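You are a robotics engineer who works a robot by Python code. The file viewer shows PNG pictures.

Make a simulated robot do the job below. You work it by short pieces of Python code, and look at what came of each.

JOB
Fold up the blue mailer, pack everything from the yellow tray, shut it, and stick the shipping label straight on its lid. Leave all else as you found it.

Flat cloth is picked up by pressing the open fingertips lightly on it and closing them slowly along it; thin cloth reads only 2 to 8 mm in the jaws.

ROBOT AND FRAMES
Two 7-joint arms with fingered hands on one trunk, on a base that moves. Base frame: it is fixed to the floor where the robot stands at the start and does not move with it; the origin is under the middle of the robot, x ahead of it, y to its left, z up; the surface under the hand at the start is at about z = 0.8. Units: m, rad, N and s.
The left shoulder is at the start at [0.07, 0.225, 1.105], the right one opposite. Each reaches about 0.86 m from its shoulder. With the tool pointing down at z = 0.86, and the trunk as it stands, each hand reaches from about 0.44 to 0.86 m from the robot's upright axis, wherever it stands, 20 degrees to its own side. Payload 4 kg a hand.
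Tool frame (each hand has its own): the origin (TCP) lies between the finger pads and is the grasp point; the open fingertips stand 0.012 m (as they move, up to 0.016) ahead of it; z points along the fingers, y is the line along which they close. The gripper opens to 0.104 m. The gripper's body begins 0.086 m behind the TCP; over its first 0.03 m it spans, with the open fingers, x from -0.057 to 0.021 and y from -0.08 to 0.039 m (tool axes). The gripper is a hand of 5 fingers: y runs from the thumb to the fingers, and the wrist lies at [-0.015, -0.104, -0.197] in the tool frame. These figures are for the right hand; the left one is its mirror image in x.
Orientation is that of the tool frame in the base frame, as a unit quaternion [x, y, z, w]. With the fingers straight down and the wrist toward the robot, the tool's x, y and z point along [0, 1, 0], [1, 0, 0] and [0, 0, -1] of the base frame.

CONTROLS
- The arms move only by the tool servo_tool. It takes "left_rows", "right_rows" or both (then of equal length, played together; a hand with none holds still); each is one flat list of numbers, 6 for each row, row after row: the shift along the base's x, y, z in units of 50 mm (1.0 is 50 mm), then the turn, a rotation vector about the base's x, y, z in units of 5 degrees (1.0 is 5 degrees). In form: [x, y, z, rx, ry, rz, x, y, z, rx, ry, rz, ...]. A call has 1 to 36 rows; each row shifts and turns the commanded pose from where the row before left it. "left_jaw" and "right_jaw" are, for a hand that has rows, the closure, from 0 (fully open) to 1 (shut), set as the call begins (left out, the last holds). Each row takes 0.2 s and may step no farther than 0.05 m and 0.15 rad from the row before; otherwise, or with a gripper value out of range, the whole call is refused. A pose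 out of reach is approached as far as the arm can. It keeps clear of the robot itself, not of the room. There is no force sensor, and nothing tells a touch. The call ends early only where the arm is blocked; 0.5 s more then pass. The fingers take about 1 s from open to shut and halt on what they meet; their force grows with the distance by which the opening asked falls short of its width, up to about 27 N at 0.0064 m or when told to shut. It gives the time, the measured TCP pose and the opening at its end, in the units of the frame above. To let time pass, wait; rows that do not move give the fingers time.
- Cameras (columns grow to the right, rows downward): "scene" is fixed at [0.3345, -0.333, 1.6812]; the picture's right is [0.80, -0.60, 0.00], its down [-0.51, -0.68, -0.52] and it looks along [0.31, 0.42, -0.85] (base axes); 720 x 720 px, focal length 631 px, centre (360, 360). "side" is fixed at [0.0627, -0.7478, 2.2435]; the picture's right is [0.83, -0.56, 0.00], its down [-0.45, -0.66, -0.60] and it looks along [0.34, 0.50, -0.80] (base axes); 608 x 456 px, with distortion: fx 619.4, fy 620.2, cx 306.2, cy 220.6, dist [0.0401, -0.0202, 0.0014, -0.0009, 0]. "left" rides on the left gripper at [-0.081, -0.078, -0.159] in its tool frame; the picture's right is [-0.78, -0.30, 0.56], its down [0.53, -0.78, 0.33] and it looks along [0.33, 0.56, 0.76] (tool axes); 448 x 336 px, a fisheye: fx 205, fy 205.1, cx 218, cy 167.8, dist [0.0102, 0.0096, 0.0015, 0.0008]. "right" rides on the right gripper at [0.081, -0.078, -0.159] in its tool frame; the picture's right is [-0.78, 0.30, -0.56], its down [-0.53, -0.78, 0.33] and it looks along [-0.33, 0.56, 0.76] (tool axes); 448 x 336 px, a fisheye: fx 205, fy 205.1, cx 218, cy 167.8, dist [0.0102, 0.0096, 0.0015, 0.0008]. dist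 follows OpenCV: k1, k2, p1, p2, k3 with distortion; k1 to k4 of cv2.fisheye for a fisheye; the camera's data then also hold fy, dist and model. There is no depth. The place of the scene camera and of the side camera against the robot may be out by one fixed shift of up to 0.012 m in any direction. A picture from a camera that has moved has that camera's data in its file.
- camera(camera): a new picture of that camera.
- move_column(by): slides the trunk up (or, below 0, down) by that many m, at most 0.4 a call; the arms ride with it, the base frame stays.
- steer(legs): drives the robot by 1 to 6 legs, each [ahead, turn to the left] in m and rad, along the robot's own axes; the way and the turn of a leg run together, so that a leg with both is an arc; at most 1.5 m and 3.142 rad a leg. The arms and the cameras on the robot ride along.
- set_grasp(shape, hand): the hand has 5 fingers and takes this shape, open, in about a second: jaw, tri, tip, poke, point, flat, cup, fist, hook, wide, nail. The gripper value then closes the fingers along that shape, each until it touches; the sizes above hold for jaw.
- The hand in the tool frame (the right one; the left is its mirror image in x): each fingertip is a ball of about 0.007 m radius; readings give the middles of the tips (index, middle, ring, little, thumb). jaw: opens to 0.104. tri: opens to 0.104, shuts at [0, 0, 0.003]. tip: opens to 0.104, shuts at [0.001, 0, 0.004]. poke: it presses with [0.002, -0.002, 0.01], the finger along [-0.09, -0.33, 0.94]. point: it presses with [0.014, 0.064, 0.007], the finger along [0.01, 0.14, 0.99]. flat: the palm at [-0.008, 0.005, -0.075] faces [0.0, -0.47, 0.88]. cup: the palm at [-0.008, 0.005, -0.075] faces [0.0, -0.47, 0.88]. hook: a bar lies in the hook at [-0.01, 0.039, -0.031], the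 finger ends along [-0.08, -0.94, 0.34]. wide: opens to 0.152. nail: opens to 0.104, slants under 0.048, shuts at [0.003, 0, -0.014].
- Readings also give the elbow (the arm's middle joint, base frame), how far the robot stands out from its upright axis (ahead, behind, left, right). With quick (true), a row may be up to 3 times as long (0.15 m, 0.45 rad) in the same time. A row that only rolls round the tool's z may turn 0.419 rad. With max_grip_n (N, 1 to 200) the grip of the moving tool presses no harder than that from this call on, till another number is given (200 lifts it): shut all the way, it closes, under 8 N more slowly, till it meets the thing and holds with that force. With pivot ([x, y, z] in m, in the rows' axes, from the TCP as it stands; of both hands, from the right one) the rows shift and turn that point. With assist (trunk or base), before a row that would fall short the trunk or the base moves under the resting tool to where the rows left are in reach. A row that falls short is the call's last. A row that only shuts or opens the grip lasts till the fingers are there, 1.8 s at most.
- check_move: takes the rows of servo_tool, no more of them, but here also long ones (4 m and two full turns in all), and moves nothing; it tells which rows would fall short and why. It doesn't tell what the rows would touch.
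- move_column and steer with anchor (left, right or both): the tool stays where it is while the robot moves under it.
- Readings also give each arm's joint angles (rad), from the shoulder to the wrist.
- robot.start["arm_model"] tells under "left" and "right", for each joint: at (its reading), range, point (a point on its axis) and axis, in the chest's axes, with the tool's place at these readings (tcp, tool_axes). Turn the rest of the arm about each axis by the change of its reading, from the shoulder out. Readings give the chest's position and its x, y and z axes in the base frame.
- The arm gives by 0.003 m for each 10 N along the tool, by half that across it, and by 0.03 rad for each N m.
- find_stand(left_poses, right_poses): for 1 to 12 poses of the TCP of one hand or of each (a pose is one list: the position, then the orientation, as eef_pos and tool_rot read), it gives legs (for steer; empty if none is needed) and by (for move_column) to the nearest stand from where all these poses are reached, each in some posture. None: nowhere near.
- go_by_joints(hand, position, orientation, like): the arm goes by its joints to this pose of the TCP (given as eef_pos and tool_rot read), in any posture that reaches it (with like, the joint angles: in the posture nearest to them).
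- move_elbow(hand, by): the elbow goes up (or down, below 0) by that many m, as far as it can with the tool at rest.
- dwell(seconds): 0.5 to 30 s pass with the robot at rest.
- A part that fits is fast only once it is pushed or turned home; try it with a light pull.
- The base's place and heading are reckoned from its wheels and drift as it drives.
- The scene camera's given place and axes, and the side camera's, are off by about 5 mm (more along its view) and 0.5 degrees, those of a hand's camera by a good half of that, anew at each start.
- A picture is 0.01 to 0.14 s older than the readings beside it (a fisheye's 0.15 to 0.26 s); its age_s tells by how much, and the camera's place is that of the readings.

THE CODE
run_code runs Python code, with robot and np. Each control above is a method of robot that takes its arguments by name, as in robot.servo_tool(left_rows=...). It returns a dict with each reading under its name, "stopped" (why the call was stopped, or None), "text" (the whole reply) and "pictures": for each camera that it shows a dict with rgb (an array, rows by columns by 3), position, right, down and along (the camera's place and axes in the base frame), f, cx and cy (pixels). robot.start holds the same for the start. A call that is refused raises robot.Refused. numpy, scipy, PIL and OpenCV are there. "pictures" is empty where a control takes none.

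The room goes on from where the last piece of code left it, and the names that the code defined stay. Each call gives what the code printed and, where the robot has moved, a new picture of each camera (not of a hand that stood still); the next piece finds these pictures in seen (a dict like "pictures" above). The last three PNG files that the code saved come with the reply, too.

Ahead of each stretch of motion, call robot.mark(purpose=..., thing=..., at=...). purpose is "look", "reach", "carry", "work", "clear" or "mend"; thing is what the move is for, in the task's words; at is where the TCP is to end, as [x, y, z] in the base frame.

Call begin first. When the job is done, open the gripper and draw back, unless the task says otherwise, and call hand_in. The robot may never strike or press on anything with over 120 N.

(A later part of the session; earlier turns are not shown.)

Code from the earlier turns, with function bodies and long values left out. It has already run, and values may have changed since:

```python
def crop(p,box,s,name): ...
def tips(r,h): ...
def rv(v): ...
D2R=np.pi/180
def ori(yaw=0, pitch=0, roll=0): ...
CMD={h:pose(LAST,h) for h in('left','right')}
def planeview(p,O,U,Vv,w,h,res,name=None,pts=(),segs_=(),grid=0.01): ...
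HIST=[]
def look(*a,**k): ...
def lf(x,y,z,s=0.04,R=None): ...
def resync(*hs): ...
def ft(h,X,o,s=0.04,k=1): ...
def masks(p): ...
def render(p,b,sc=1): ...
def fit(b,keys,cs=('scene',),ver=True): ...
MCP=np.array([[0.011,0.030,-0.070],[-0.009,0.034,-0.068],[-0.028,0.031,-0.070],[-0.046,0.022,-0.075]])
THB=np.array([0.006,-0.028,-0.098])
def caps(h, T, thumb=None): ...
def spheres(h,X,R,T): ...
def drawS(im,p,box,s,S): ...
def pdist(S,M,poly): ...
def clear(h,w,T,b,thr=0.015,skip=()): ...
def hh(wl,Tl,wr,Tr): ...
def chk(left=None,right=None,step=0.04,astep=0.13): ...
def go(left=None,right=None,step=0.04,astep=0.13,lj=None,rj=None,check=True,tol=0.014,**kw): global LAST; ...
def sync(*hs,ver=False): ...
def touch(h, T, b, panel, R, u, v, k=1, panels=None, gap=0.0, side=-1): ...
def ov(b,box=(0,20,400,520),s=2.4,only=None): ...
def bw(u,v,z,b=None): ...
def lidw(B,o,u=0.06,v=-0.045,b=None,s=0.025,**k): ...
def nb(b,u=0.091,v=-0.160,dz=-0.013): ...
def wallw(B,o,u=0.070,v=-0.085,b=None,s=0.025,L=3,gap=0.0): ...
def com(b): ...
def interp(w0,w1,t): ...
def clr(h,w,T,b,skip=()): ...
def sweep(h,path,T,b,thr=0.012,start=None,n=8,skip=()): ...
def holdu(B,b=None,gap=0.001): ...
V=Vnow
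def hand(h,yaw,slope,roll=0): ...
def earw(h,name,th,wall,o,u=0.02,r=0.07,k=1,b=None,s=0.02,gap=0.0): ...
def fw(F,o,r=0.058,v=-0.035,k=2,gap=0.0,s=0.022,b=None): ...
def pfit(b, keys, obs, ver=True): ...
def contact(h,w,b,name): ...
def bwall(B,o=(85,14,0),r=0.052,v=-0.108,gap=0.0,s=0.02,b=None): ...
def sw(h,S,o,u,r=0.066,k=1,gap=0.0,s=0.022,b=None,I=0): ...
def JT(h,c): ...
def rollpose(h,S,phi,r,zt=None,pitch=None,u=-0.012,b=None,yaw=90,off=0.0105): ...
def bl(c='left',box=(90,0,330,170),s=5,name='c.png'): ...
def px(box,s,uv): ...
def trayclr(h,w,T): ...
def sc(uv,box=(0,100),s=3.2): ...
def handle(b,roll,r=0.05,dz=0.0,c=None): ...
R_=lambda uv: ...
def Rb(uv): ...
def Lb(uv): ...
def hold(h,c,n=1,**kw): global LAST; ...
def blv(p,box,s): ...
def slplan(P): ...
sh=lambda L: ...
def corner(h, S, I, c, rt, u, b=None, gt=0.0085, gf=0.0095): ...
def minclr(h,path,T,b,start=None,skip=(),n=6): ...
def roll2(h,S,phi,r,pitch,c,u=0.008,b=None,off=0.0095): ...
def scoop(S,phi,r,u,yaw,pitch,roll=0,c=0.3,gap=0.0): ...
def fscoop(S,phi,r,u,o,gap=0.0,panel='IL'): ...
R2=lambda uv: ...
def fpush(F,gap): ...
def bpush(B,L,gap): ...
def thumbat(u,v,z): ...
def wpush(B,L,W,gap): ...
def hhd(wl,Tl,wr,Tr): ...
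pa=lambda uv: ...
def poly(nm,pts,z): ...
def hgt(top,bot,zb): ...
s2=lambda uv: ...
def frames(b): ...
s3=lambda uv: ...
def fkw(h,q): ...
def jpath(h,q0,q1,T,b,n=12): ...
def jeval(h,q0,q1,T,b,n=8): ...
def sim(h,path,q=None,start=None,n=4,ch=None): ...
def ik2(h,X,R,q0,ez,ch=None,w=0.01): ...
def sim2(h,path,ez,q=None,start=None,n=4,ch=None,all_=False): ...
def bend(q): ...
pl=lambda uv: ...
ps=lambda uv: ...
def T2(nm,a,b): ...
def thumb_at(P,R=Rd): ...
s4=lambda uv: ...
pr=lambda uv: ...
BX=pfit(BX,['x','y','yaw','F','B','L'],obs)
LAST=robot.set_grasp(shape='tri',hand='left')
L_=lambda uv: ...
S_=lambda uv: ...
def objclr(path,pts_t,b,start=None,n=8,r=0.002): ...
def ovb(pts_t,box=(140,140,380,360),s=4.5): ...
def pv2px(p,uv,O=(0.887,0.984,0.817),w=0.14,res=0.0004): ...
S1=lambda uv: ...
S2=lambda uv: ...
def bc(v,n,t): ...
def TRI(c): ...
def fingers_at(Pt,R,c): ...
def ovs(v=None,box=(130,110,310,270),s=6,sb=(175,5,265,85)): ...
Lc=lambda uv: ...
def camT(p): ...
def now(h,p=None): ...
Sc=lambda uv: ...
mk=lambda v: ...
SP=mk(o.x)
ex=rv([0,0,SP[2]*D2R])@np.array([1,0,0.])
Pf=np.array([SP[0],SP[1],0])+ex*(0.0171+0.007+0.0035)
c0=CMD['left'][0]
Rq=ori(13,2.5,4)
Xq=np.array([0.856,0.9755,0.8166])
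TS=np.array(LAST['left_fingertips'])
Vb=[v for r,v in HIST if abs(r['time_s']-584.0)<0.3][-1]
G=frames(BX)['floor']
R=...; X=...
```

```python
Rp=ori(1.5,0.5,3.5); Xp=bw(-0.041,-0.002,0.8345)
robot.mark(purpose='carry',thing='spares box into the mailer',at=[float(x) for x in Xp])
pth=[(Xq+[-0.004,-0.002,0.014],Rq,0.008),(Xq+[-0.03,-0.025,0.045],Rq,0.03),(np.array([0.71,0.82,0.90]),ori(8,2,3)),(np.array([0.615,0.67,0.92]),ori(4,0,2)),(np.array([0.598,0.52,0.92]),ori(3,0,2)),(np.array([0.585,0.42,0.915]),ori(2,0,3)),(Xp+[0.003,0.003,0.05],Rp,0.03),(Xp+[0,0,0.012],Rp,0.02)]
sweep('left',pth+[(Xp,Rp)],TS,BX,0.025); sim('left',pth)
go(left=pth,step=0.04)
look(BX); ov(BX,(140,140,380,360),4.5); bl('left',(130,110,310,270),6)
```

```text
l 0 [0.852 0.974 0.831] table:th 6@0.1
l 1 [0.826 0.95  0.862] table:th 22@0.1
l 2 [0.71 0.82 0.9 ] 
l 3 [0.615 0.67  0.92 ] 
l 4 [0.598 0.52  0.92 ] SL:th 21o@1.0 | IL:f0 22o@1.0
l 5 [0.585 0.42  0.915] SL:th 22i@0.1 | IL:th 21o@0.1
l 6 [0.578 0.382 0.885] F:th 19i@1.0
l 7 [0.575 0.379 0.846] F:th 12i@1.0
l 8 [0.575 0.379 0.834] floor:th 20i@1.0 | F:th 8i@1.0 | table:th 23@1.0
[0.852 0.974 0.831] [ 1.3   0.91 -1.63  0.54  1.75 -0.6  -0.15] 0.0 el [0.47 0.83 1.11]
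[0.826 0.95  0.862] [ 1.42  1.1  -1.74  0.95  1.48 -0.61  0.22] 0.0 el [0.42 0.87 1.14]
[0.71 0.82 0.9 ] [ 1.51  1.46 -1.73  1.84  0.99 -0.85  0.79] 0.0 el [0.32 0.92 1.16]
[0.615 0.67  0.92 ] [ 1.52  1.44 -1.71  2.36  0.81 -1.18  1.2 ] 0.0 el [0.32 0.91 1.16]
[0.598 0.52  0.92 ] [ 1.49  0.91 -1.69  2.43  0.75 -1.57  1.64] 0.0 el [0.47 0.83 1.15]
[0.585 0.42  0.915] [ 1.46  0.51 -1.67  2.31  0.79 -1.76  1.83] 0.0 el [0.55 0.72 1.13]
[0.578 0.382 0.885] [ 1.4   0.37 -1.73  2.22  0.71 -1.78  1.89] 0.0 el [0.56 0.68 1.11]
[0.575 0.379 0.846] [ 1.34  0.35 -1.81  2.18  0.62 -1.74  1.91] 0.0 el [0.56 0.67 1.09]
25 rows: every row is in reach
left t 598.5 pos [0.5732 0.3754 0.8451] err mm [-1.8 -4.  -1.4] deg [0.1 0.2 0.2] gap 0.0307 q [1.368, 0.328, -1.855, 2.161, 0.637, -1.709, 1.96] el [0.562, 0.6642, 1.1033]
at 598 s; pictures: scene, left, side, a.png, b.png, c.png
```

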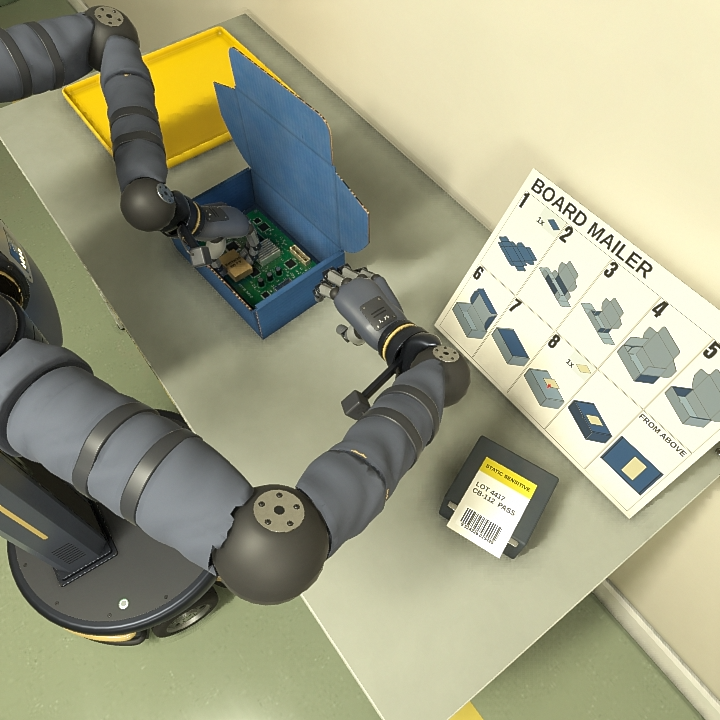

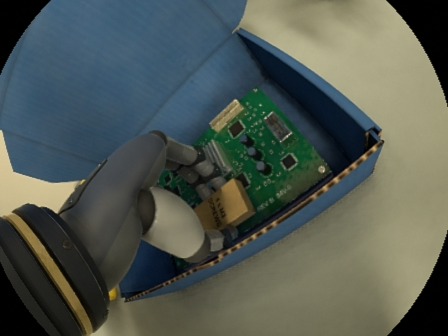

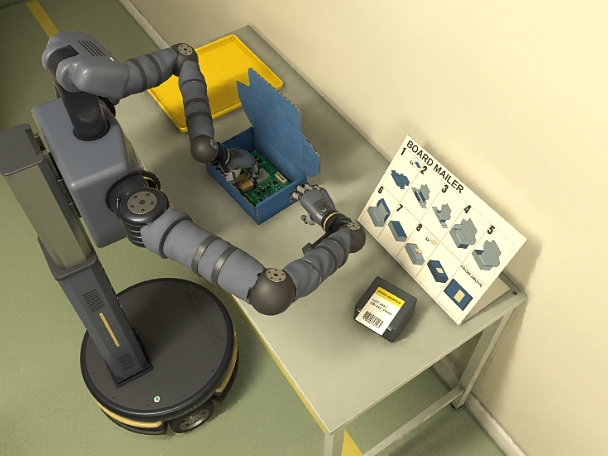

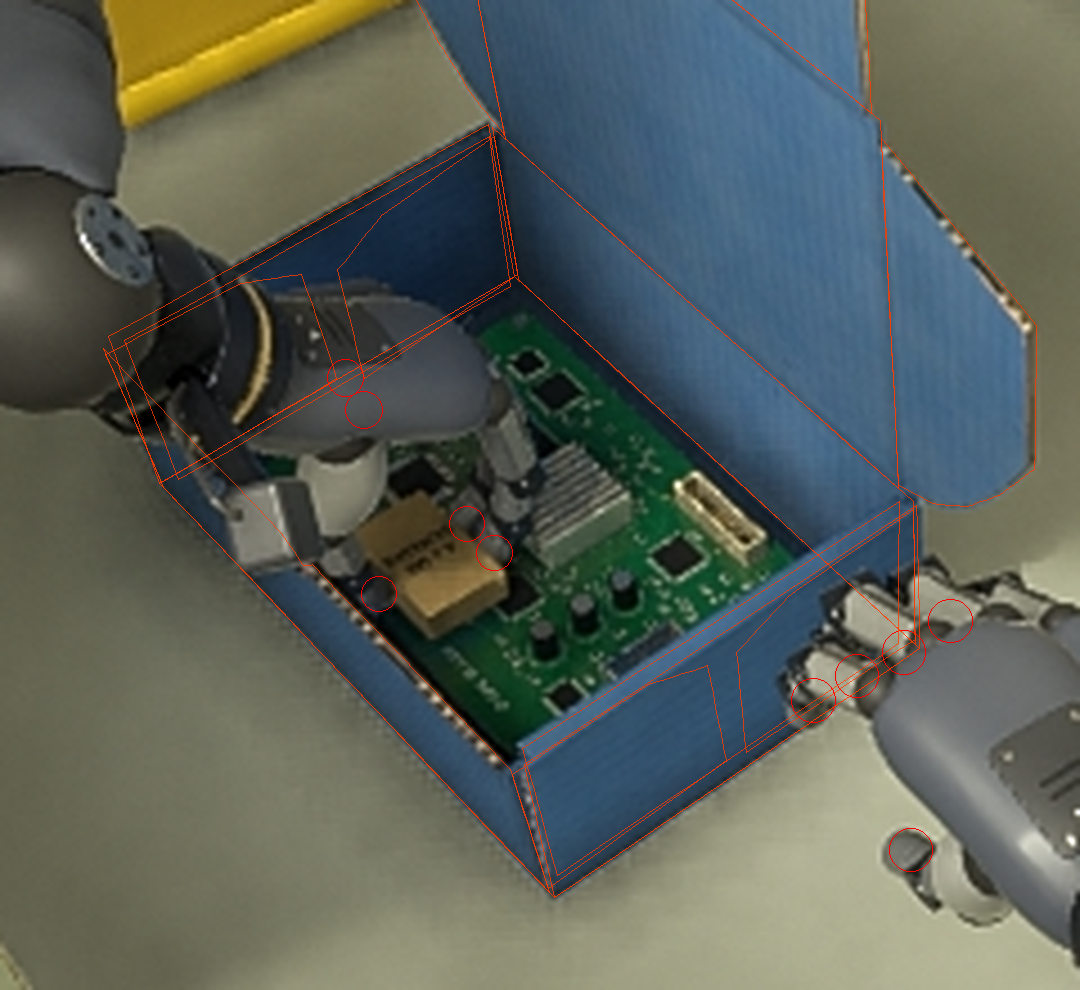

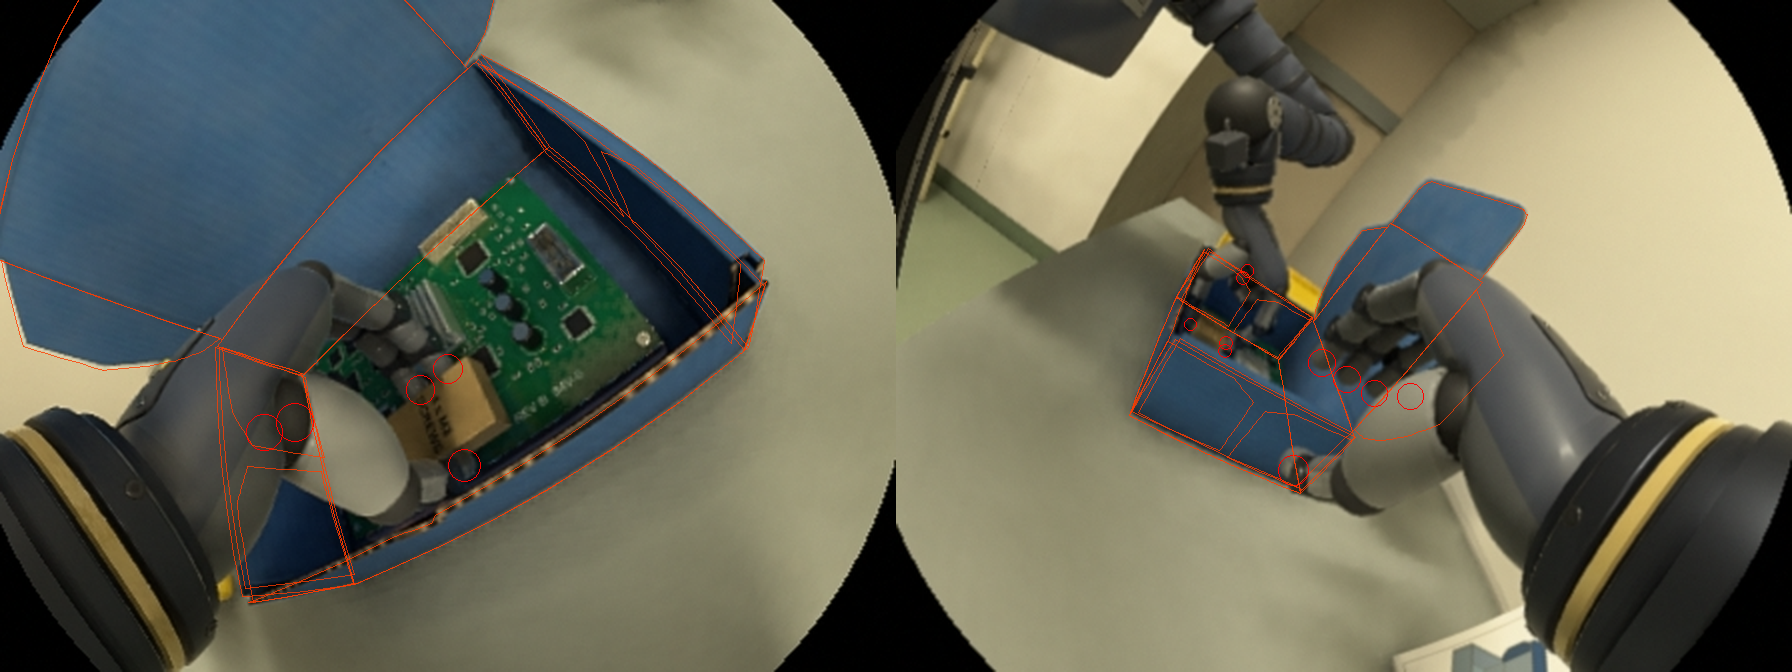

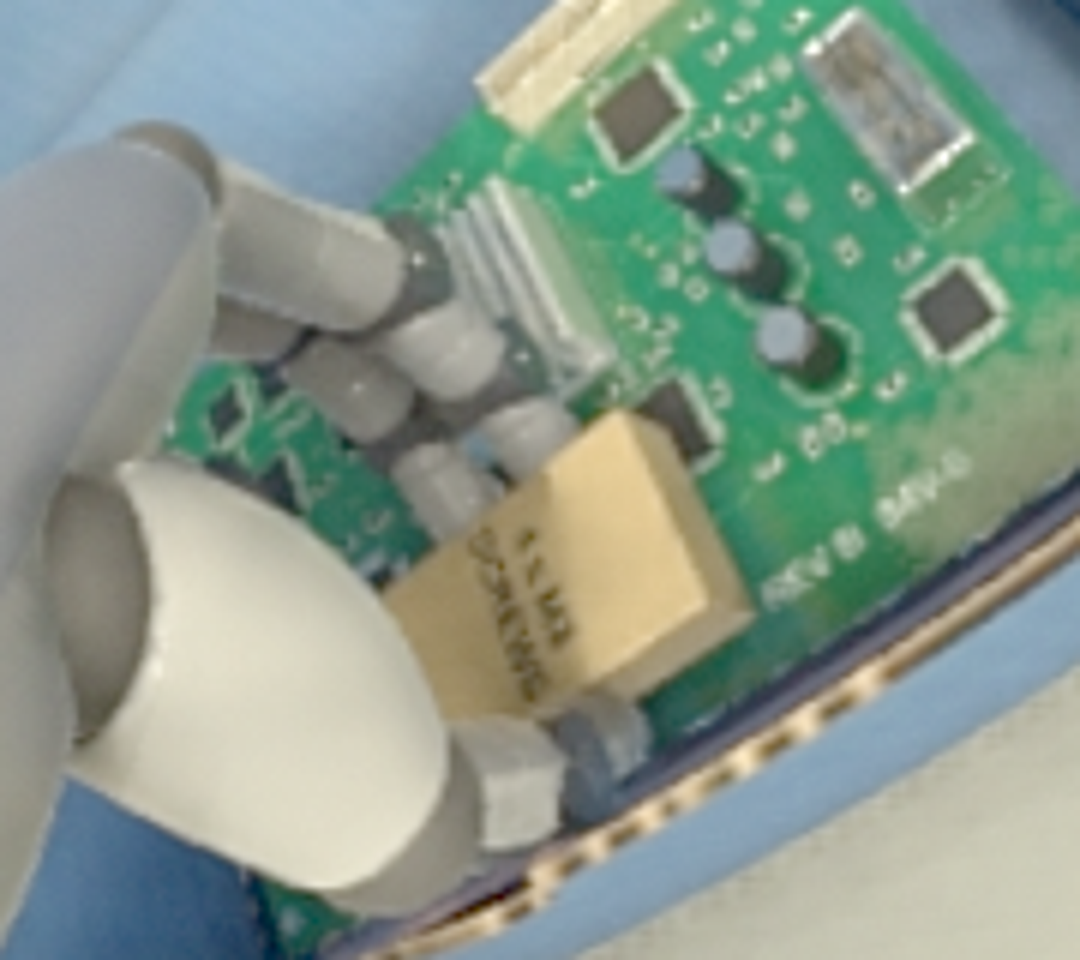

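```python
bl('right',(120,100,220,190),11,'a.png'); crop(V['side'],(200,140,290,215),12,'b.png'); crop(V['scene'],(180,215,280,305),11,'c.png'); print(THB,MCP)
```

```text
[ 0.006 -0.028 -0.098] [[ 0.011  0.03  -0.07 ]
 [-0.009  0.034 -0.068]
 [-0.028  0.031 -0.07 ]
 [-0.046  0.022 -0.075]]
at 598 s; pictures: a.png, b.png, c.png
```

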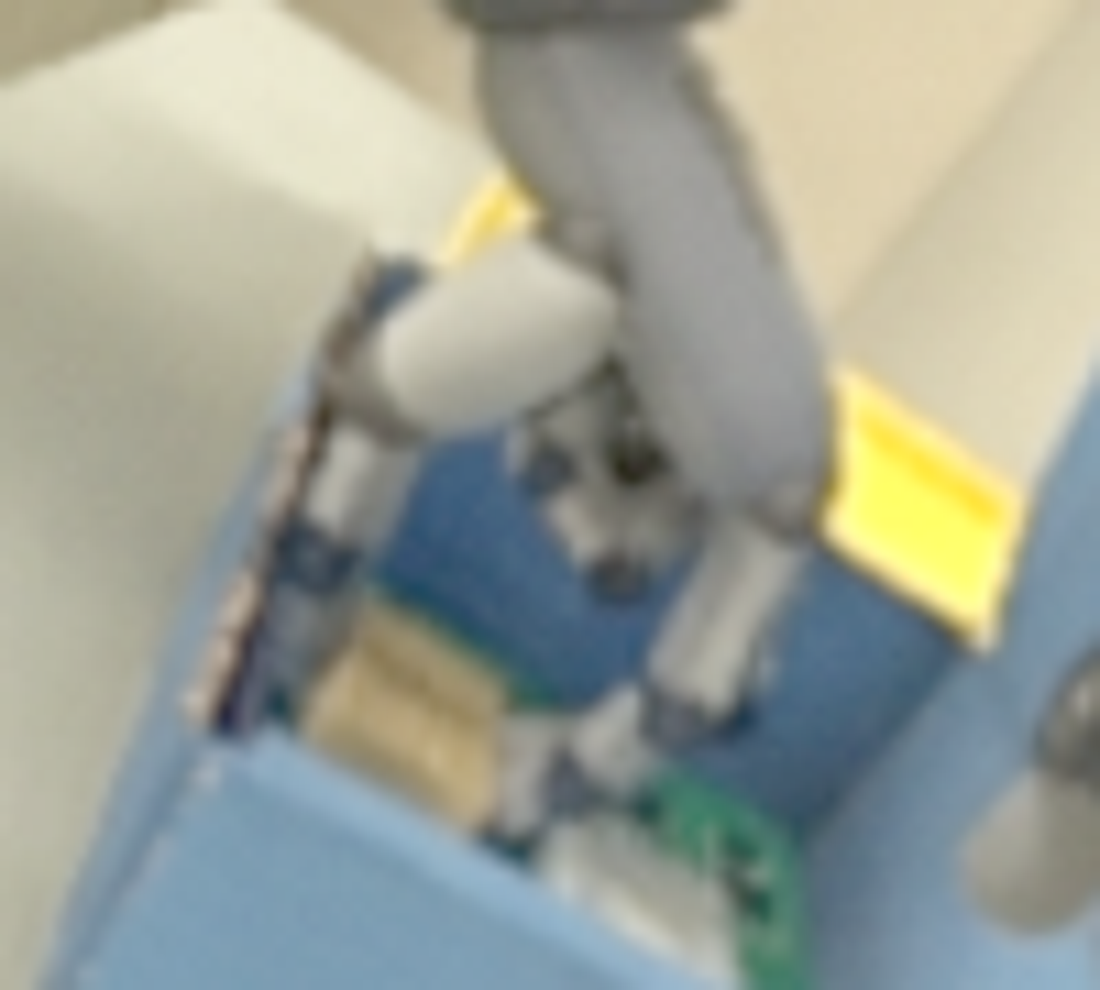

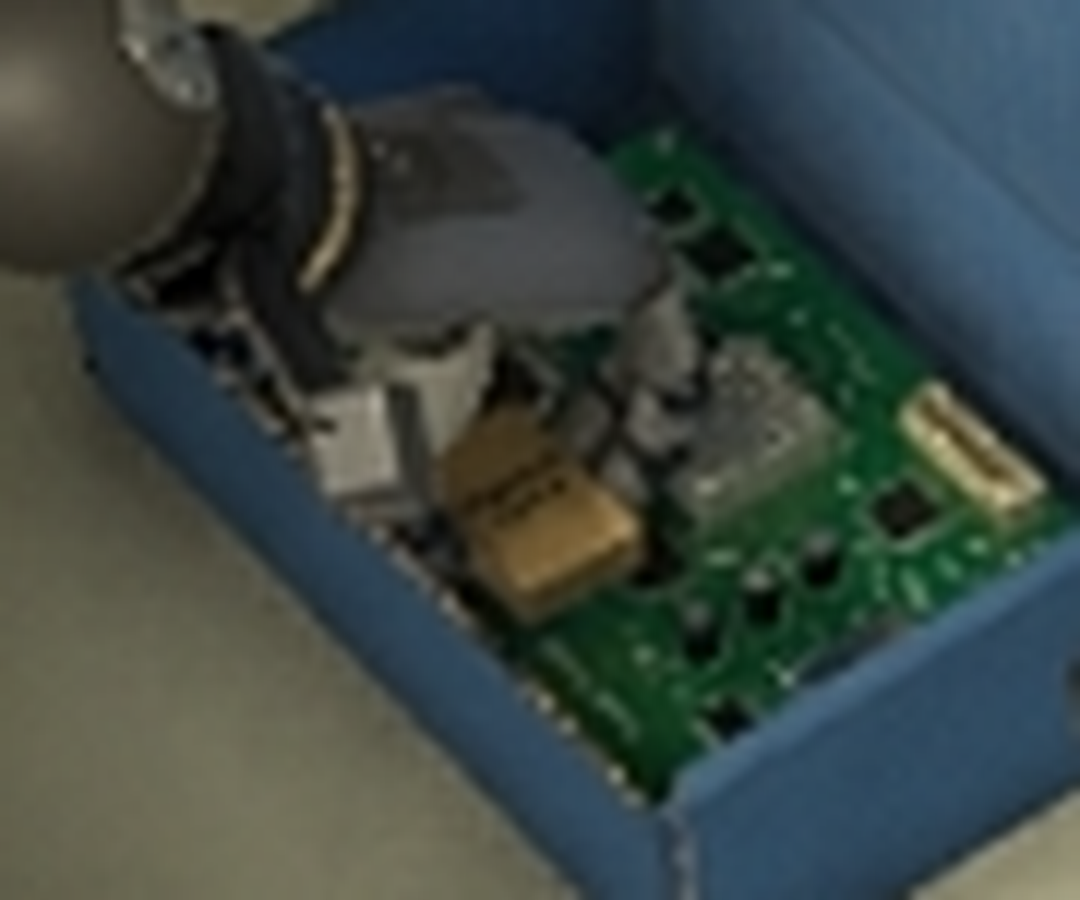

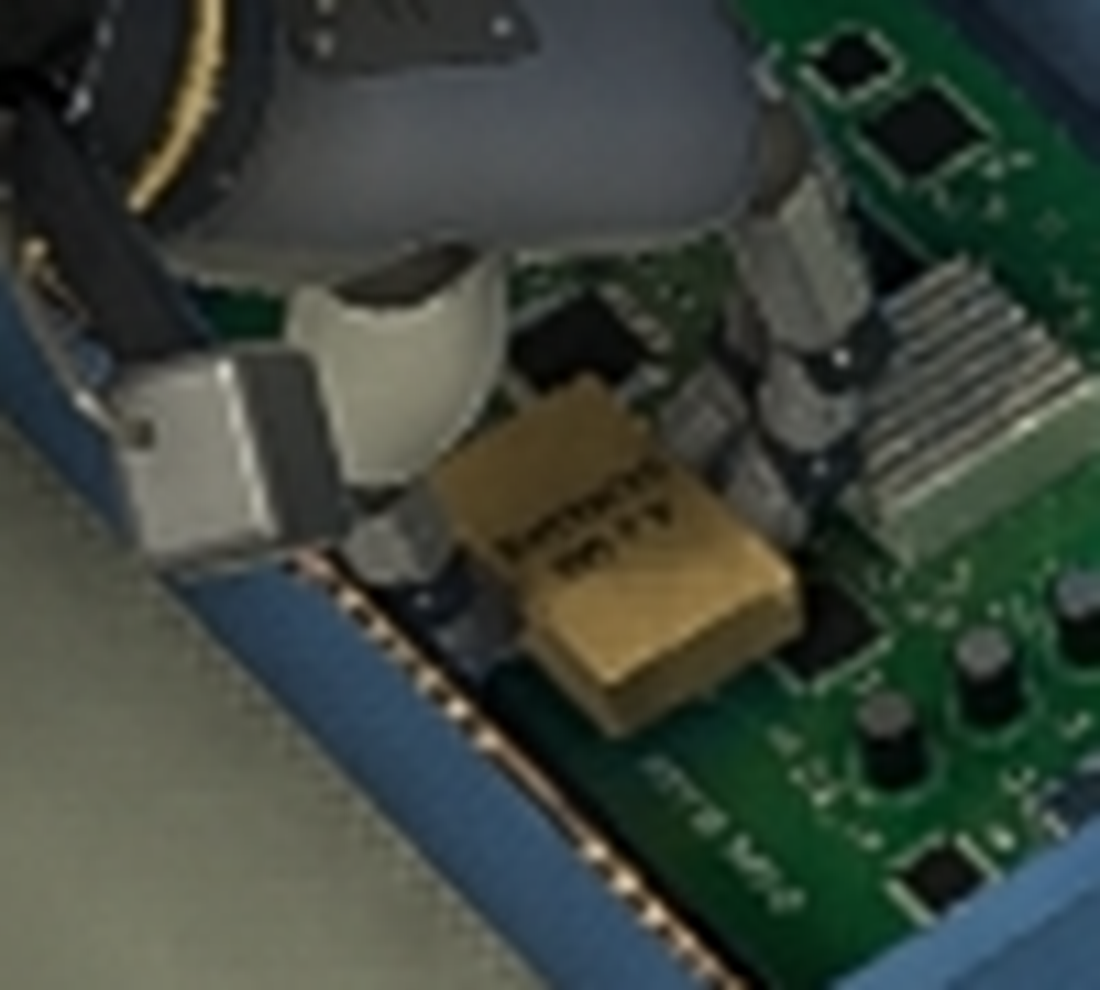

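```python
Xp=bw(-0.032,0.034,0.8340); Rp=ori(1.5,0.5,3.5)
robot.mark(purpose='carry',thing='spares box into the mailer',at=[float(x) for x in Xp])
go(left=[(bw(-0.035,0.03,0.845),Rp,0.017),(Xp+[0,0,0.004],Rp,0.008),(Xp,Rp,0.004)])
robot.mark(purpose='clear',thing='spares box',at=[0.59,0.43,0.915])
hold('left',0.59,1); print(tips(LAST,'left'))
look(BX); ov(BX,(140,140,380,360),4.5); bl('left',(130,110,310,270),6)
```

```text
5 rows: every row is in reach
left t 599.7 pos [0.5811 0.4137 0.8372] err mm [ 0.4 -2.4  3.2] deg [ 0.1 -0.   0.2] gap 0.0309 q [1.375, 0.457, -1.906, 2.213, 0.574, -1.639, 1.934] el [0.5499, 0.7079, 1.1088]
t 601.2 None [0.5809, 0.4149, 0.8348] 0.0407 [[-0.0076, 0.0252, 0.0037], [0.0092, 0.0227, 0.0029], [0.0253, -0.0046, -0.0668], [0.0375, -0.0055, -0.0705], [0.0, -0.0297, 0.0022]]
[[0.6063 0.4083 0.8309]
 [0.6033 0.4249 0.8327]
 [0.575  0.4358 0.903 ]
 [0.5737 0.4478 0.9074]
 [0.5512 0.4142 0.8323]]
at 601 s; pictures: scene, left, side, a.png, b.png, c.png
```

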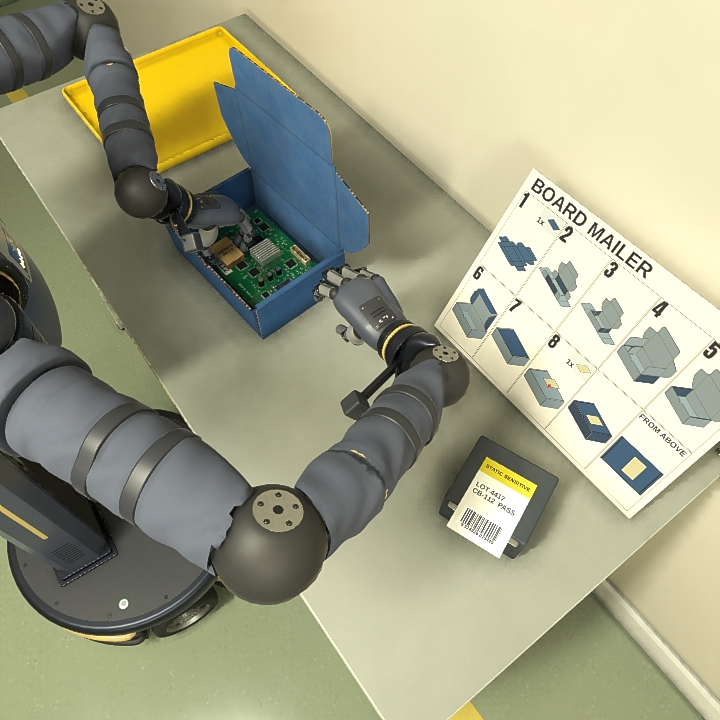

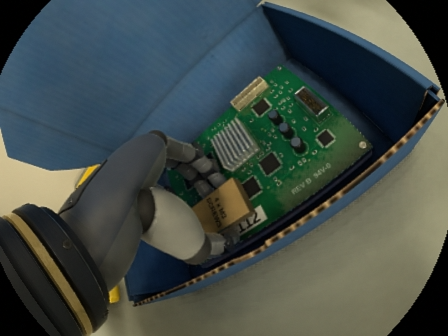

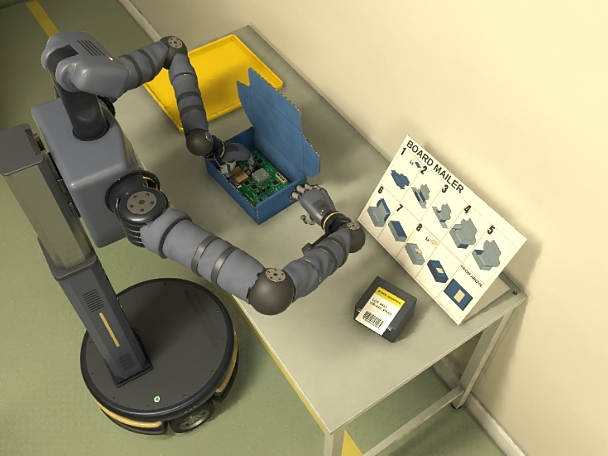

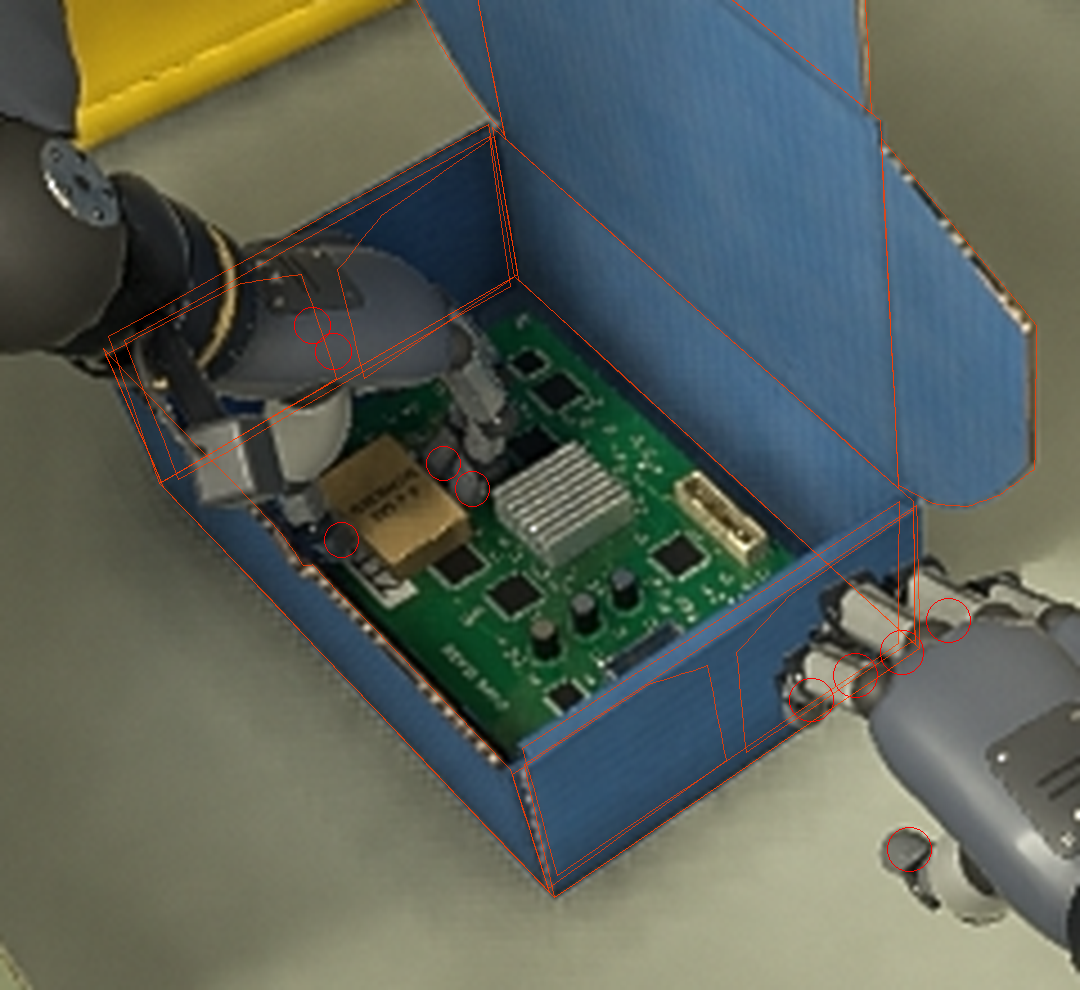

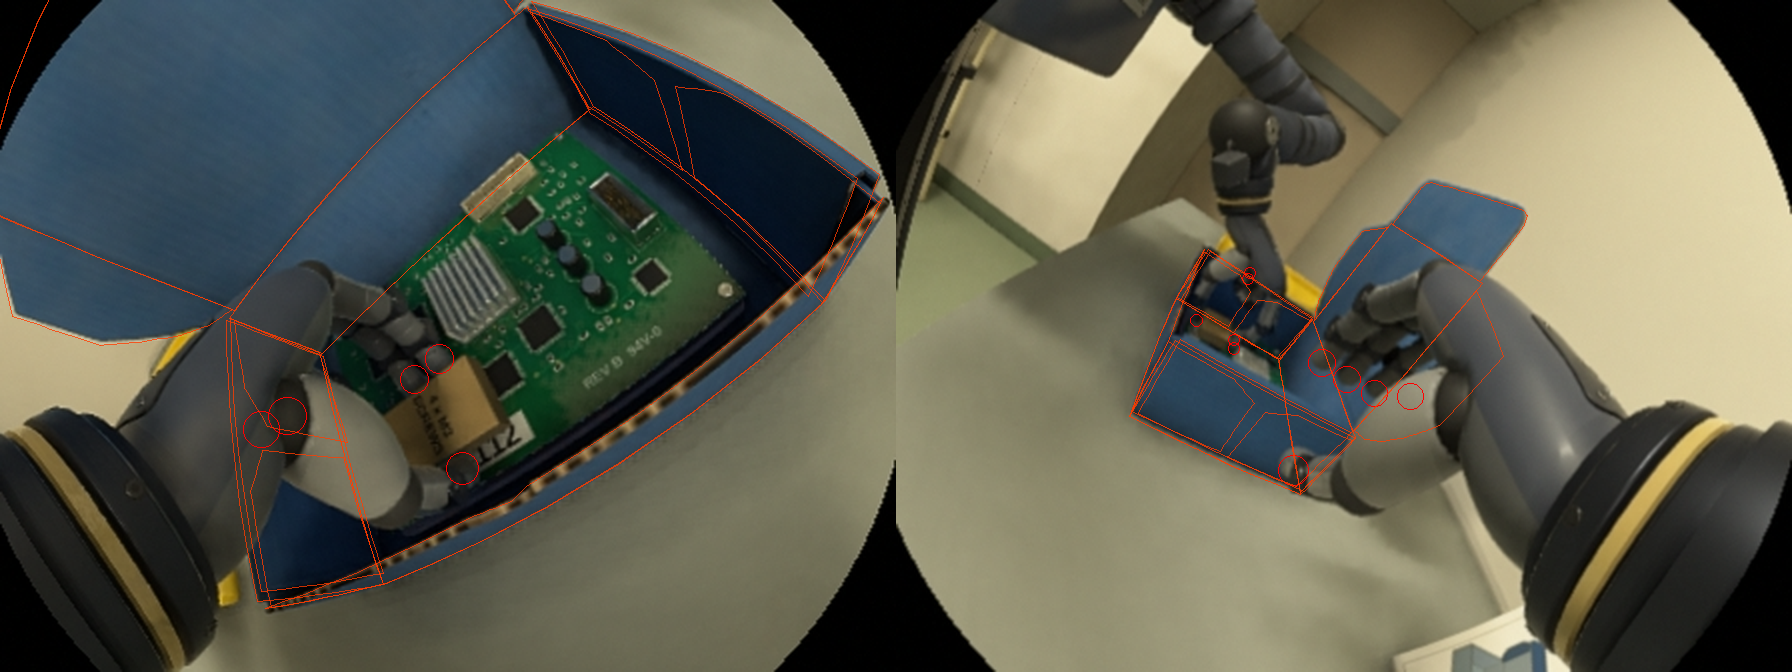

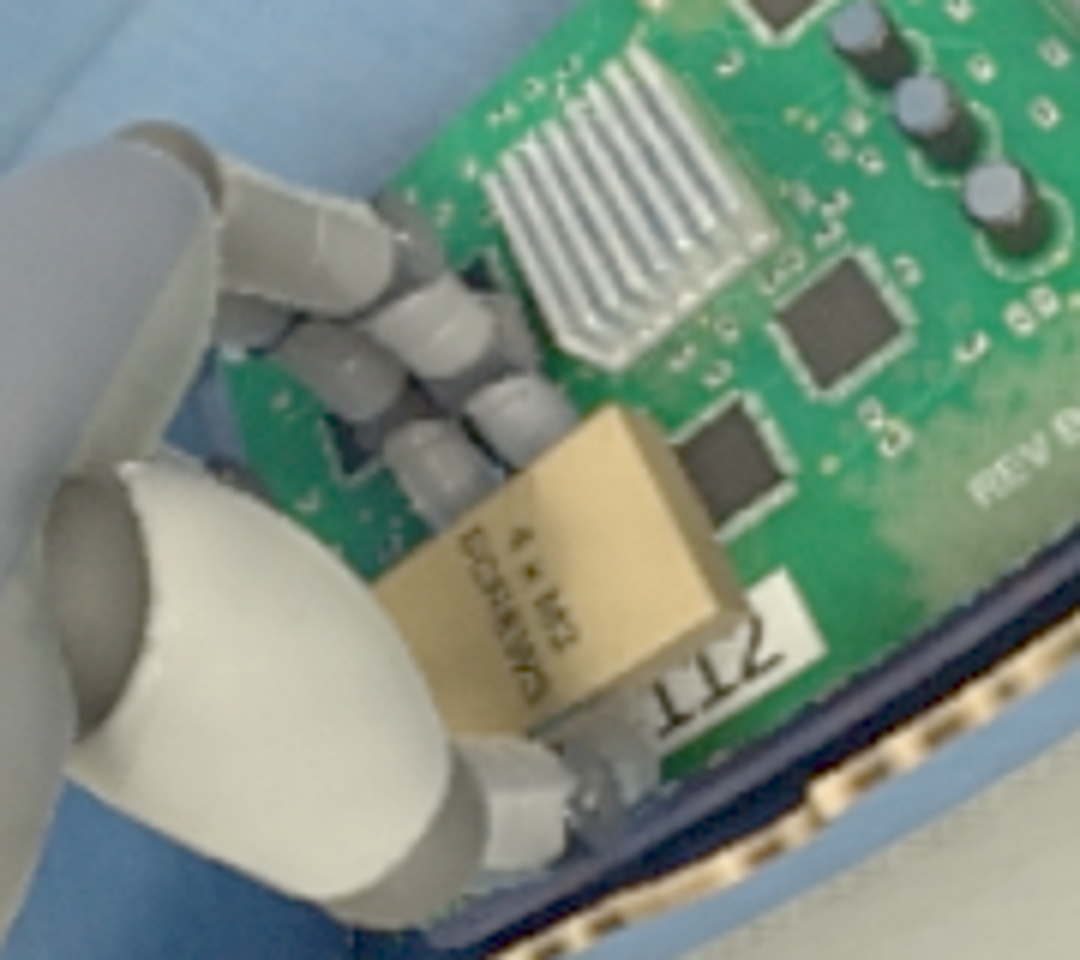

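```python
Rd=ori(5.5,1,0); Xd=np.array([0.8496,0.740,0.8155])
up=[(Xp+[0.001,0,0.016],Rp,0.008),(Xp+[0.008,0.004,0.05],Rp,0.02),(Xp+[0.014,0.03,0.085],ori(2,0,2))]
go(left=up)
robot.mark(purpose='reach',thing='drying-agent sachet in the yellow tray',at=[float(x) for x in Xd])
pth=[(np.array([0.60,0.55,0.92]),ori(3,0,0)),(np.array([0.615,0.665,0.915]),ori(4,0,0)),(np.array([0.72,0.735,0.89]),ori(5,1,0)),(Xd+[-0.02,0.002,0.045],Rd),(Xd+[0,0,0.022],Rd,0.02)]
sweep('left',pth,TRI(0.25),BX,0.03); sim('left',pth)
go(left=pth,step=0.045,lj=0.27)
look(BX); ov(BX,(140,140,380,360),4.5); bl('left',(130,110,310,270),6); print(tips(LAST,'left'))
```

```text
7 rows: every row is in reach
left t 603.1 pos [0.5983 0.4466 0.9169] err mm [ 3.6  0.5 -2.1] deg [ 0.1  0.1 -0.1] gap 0.0436 q [1.529, 0.625, -1.756, 2.327, 0.782, -1.63, 1.808] el [0.532, 0.756, 1.1565]
l 0 [0.6  0.55 0.92] L:f1 25i@0.6 | WL:f1 18i@1.0 | EFL:th 28i@0.6 | EBL:f1 29i@0.5 | SL:f1 22o@0.6 | IL:f1 22o@0.5
l 1 [0.615 0.665 0.915] WL:f1 13i@0.2
l 2 [0.72  0.735 0.89 ] 
l 3 [0.83  0.742 0.86 ] 
l 4 [0.85  0.74  0.838] table:th 27@1.0
[0.6  0.55 0.92] [ 1.57  1.05 -1.78  2.45  0.75 -1.42  1.6 ] 0.0 el [0.44 0.86 1.16]
[0.615 0.665 0.915] [ 1.58  1.44 -1.8   2.36  0.8  -1.14  1.23] 0.0 el [0.32 0.92 1.16]
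[0.72  0.735 0.89 ] [ 1.56  1.33 -1.82  1.91  0.92 -0.88  0.99] 0.0 el [0.36 0.9  1.16]
[0.83  0.742 0.86 ] [ 1.5   1.02 -1.81  1.42  1.09 -0.74  0.82] 0.0 el [0.45 0.86 1.15]
[0.85  0.74  0.838] [ 1.45  0.94 -1.82  1.29  1.11 -0.68  0.79] 0.0 el [0.46 0.84 1.14]
14 rows: every row is in reach
left t 606.5 pos [0.8513 0.7381 0.8373] err mm [ 1.7 -1.9 -0.2] deg [0.3 0.  0. ] gap 0.0739 q [1.428, 0.927, -1.819, 1.271, 1.096, -0.663, 0.805] el [0.4666, 0.8355, 1.1454]
[[0.8966 0.7333 0.8344]
 [0.8956 0.751  0.8344]
 [0.841  0.7616 0.8927]
 [0.8387 0.7725 0.8991]
 [0.8049 0.7336 0.834 ]]
at 606 s; pictures: scene, left, side, a.png, b.png, c.png
```

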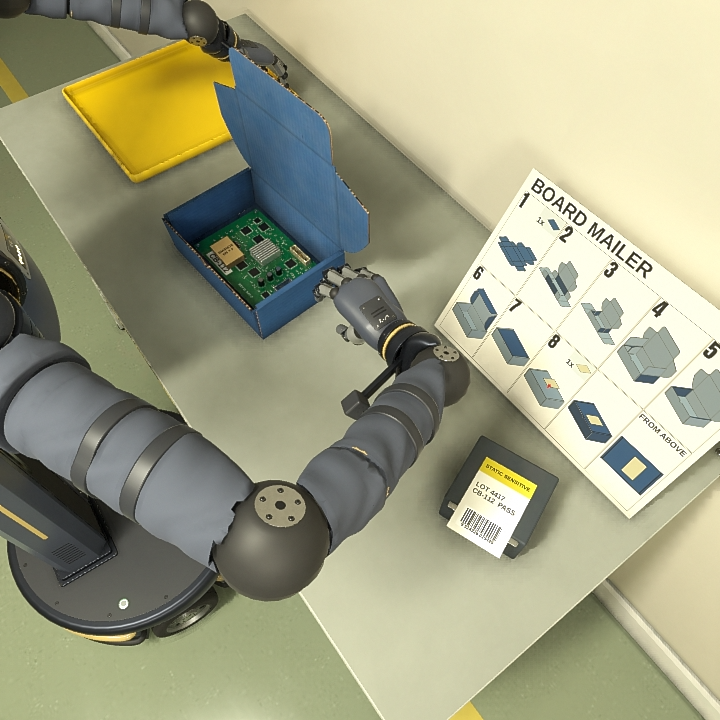

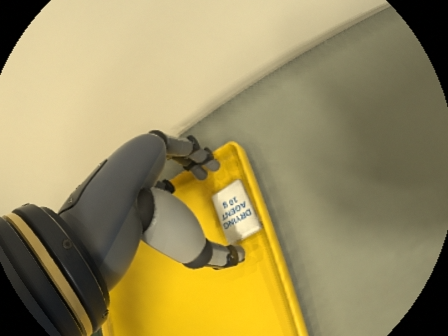

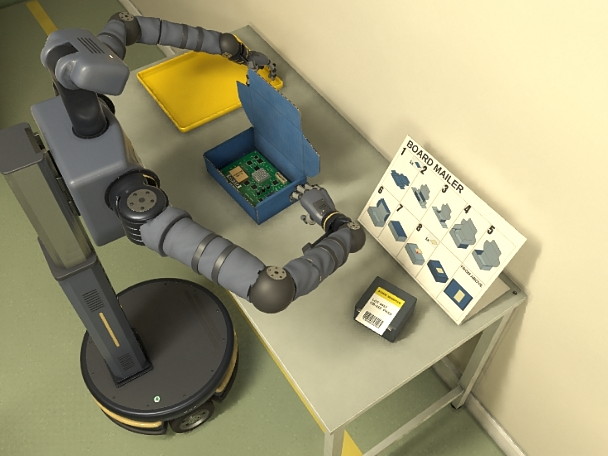

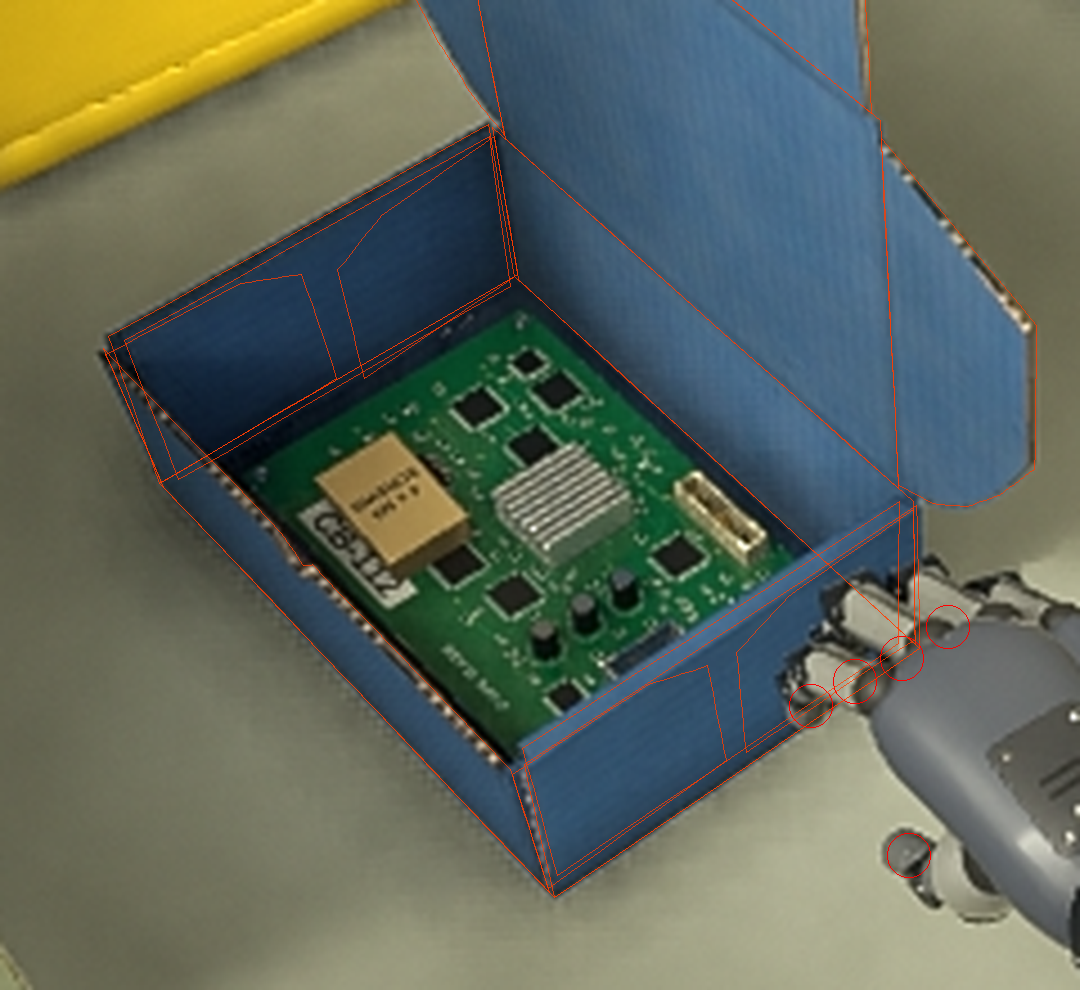

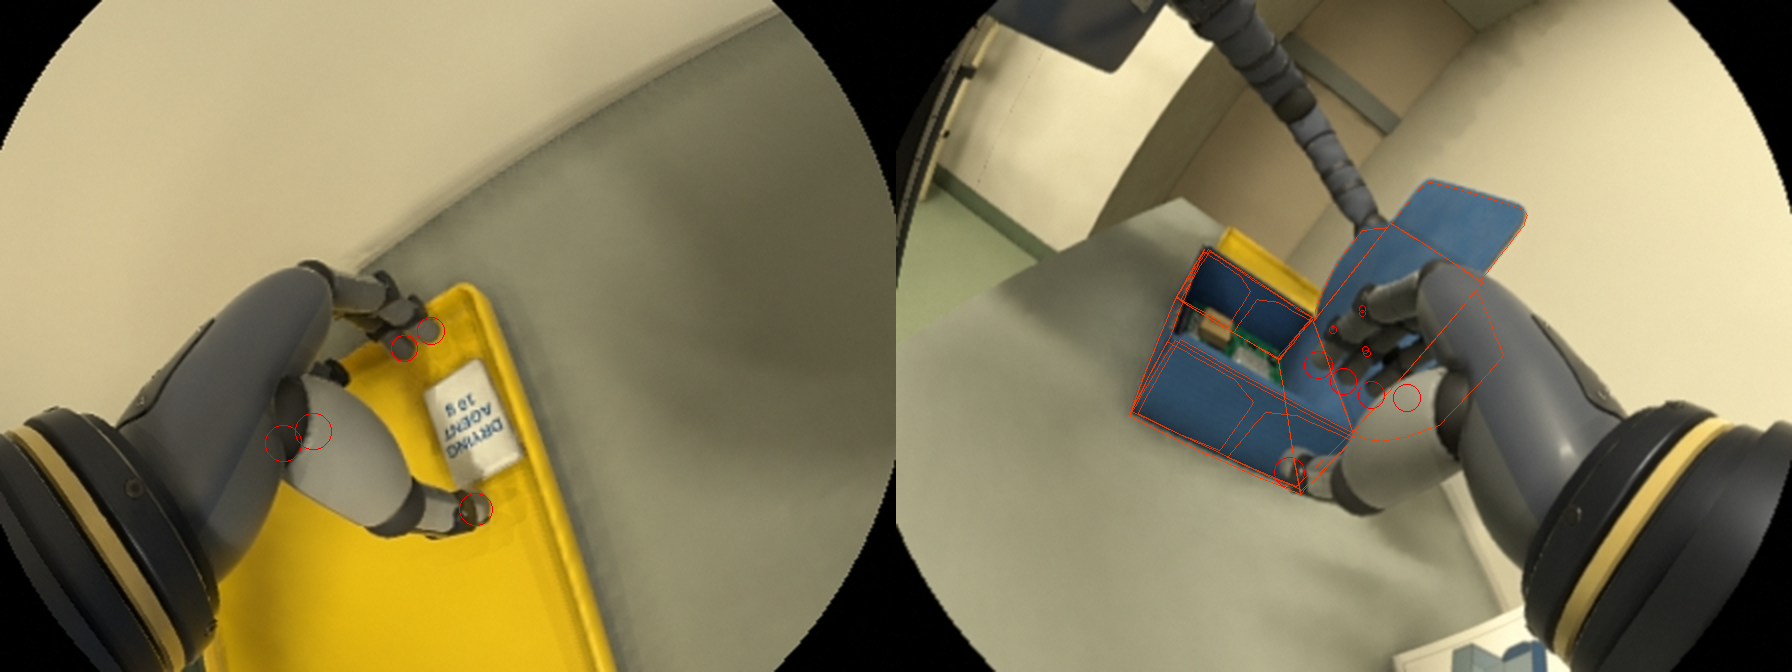

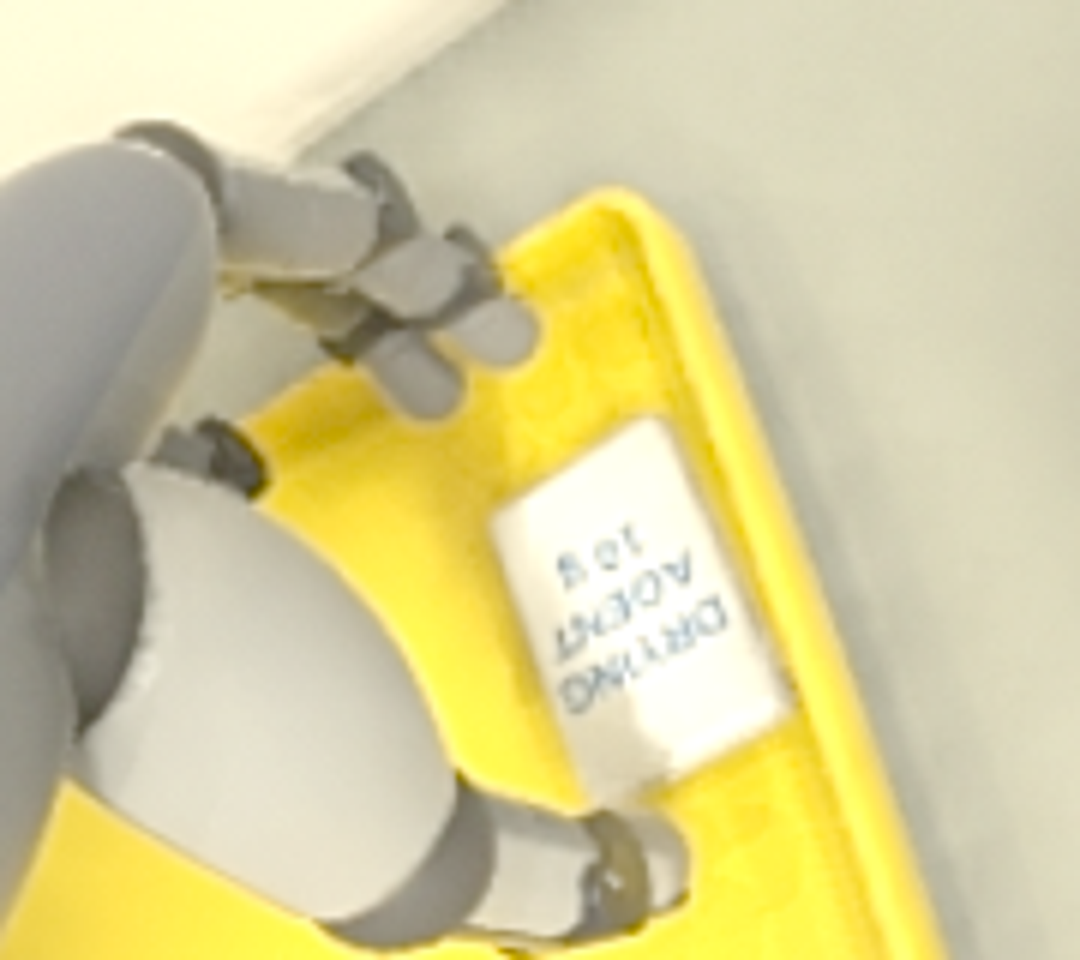

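```python
la=HIST[129][1]['left']; lb=V['left']
crop(la,(295,60,375,135),13,'a.png'); crop(lb,(200,170,275,255),12,'b.png')
planeview(lb,(0.85,0.74,0.813),(0,-1,0),(1,0,0),0.10,0.14,0.00014,'c.png')
```

```text
at 606 s; pictures: a.png, b.png, c.png
```

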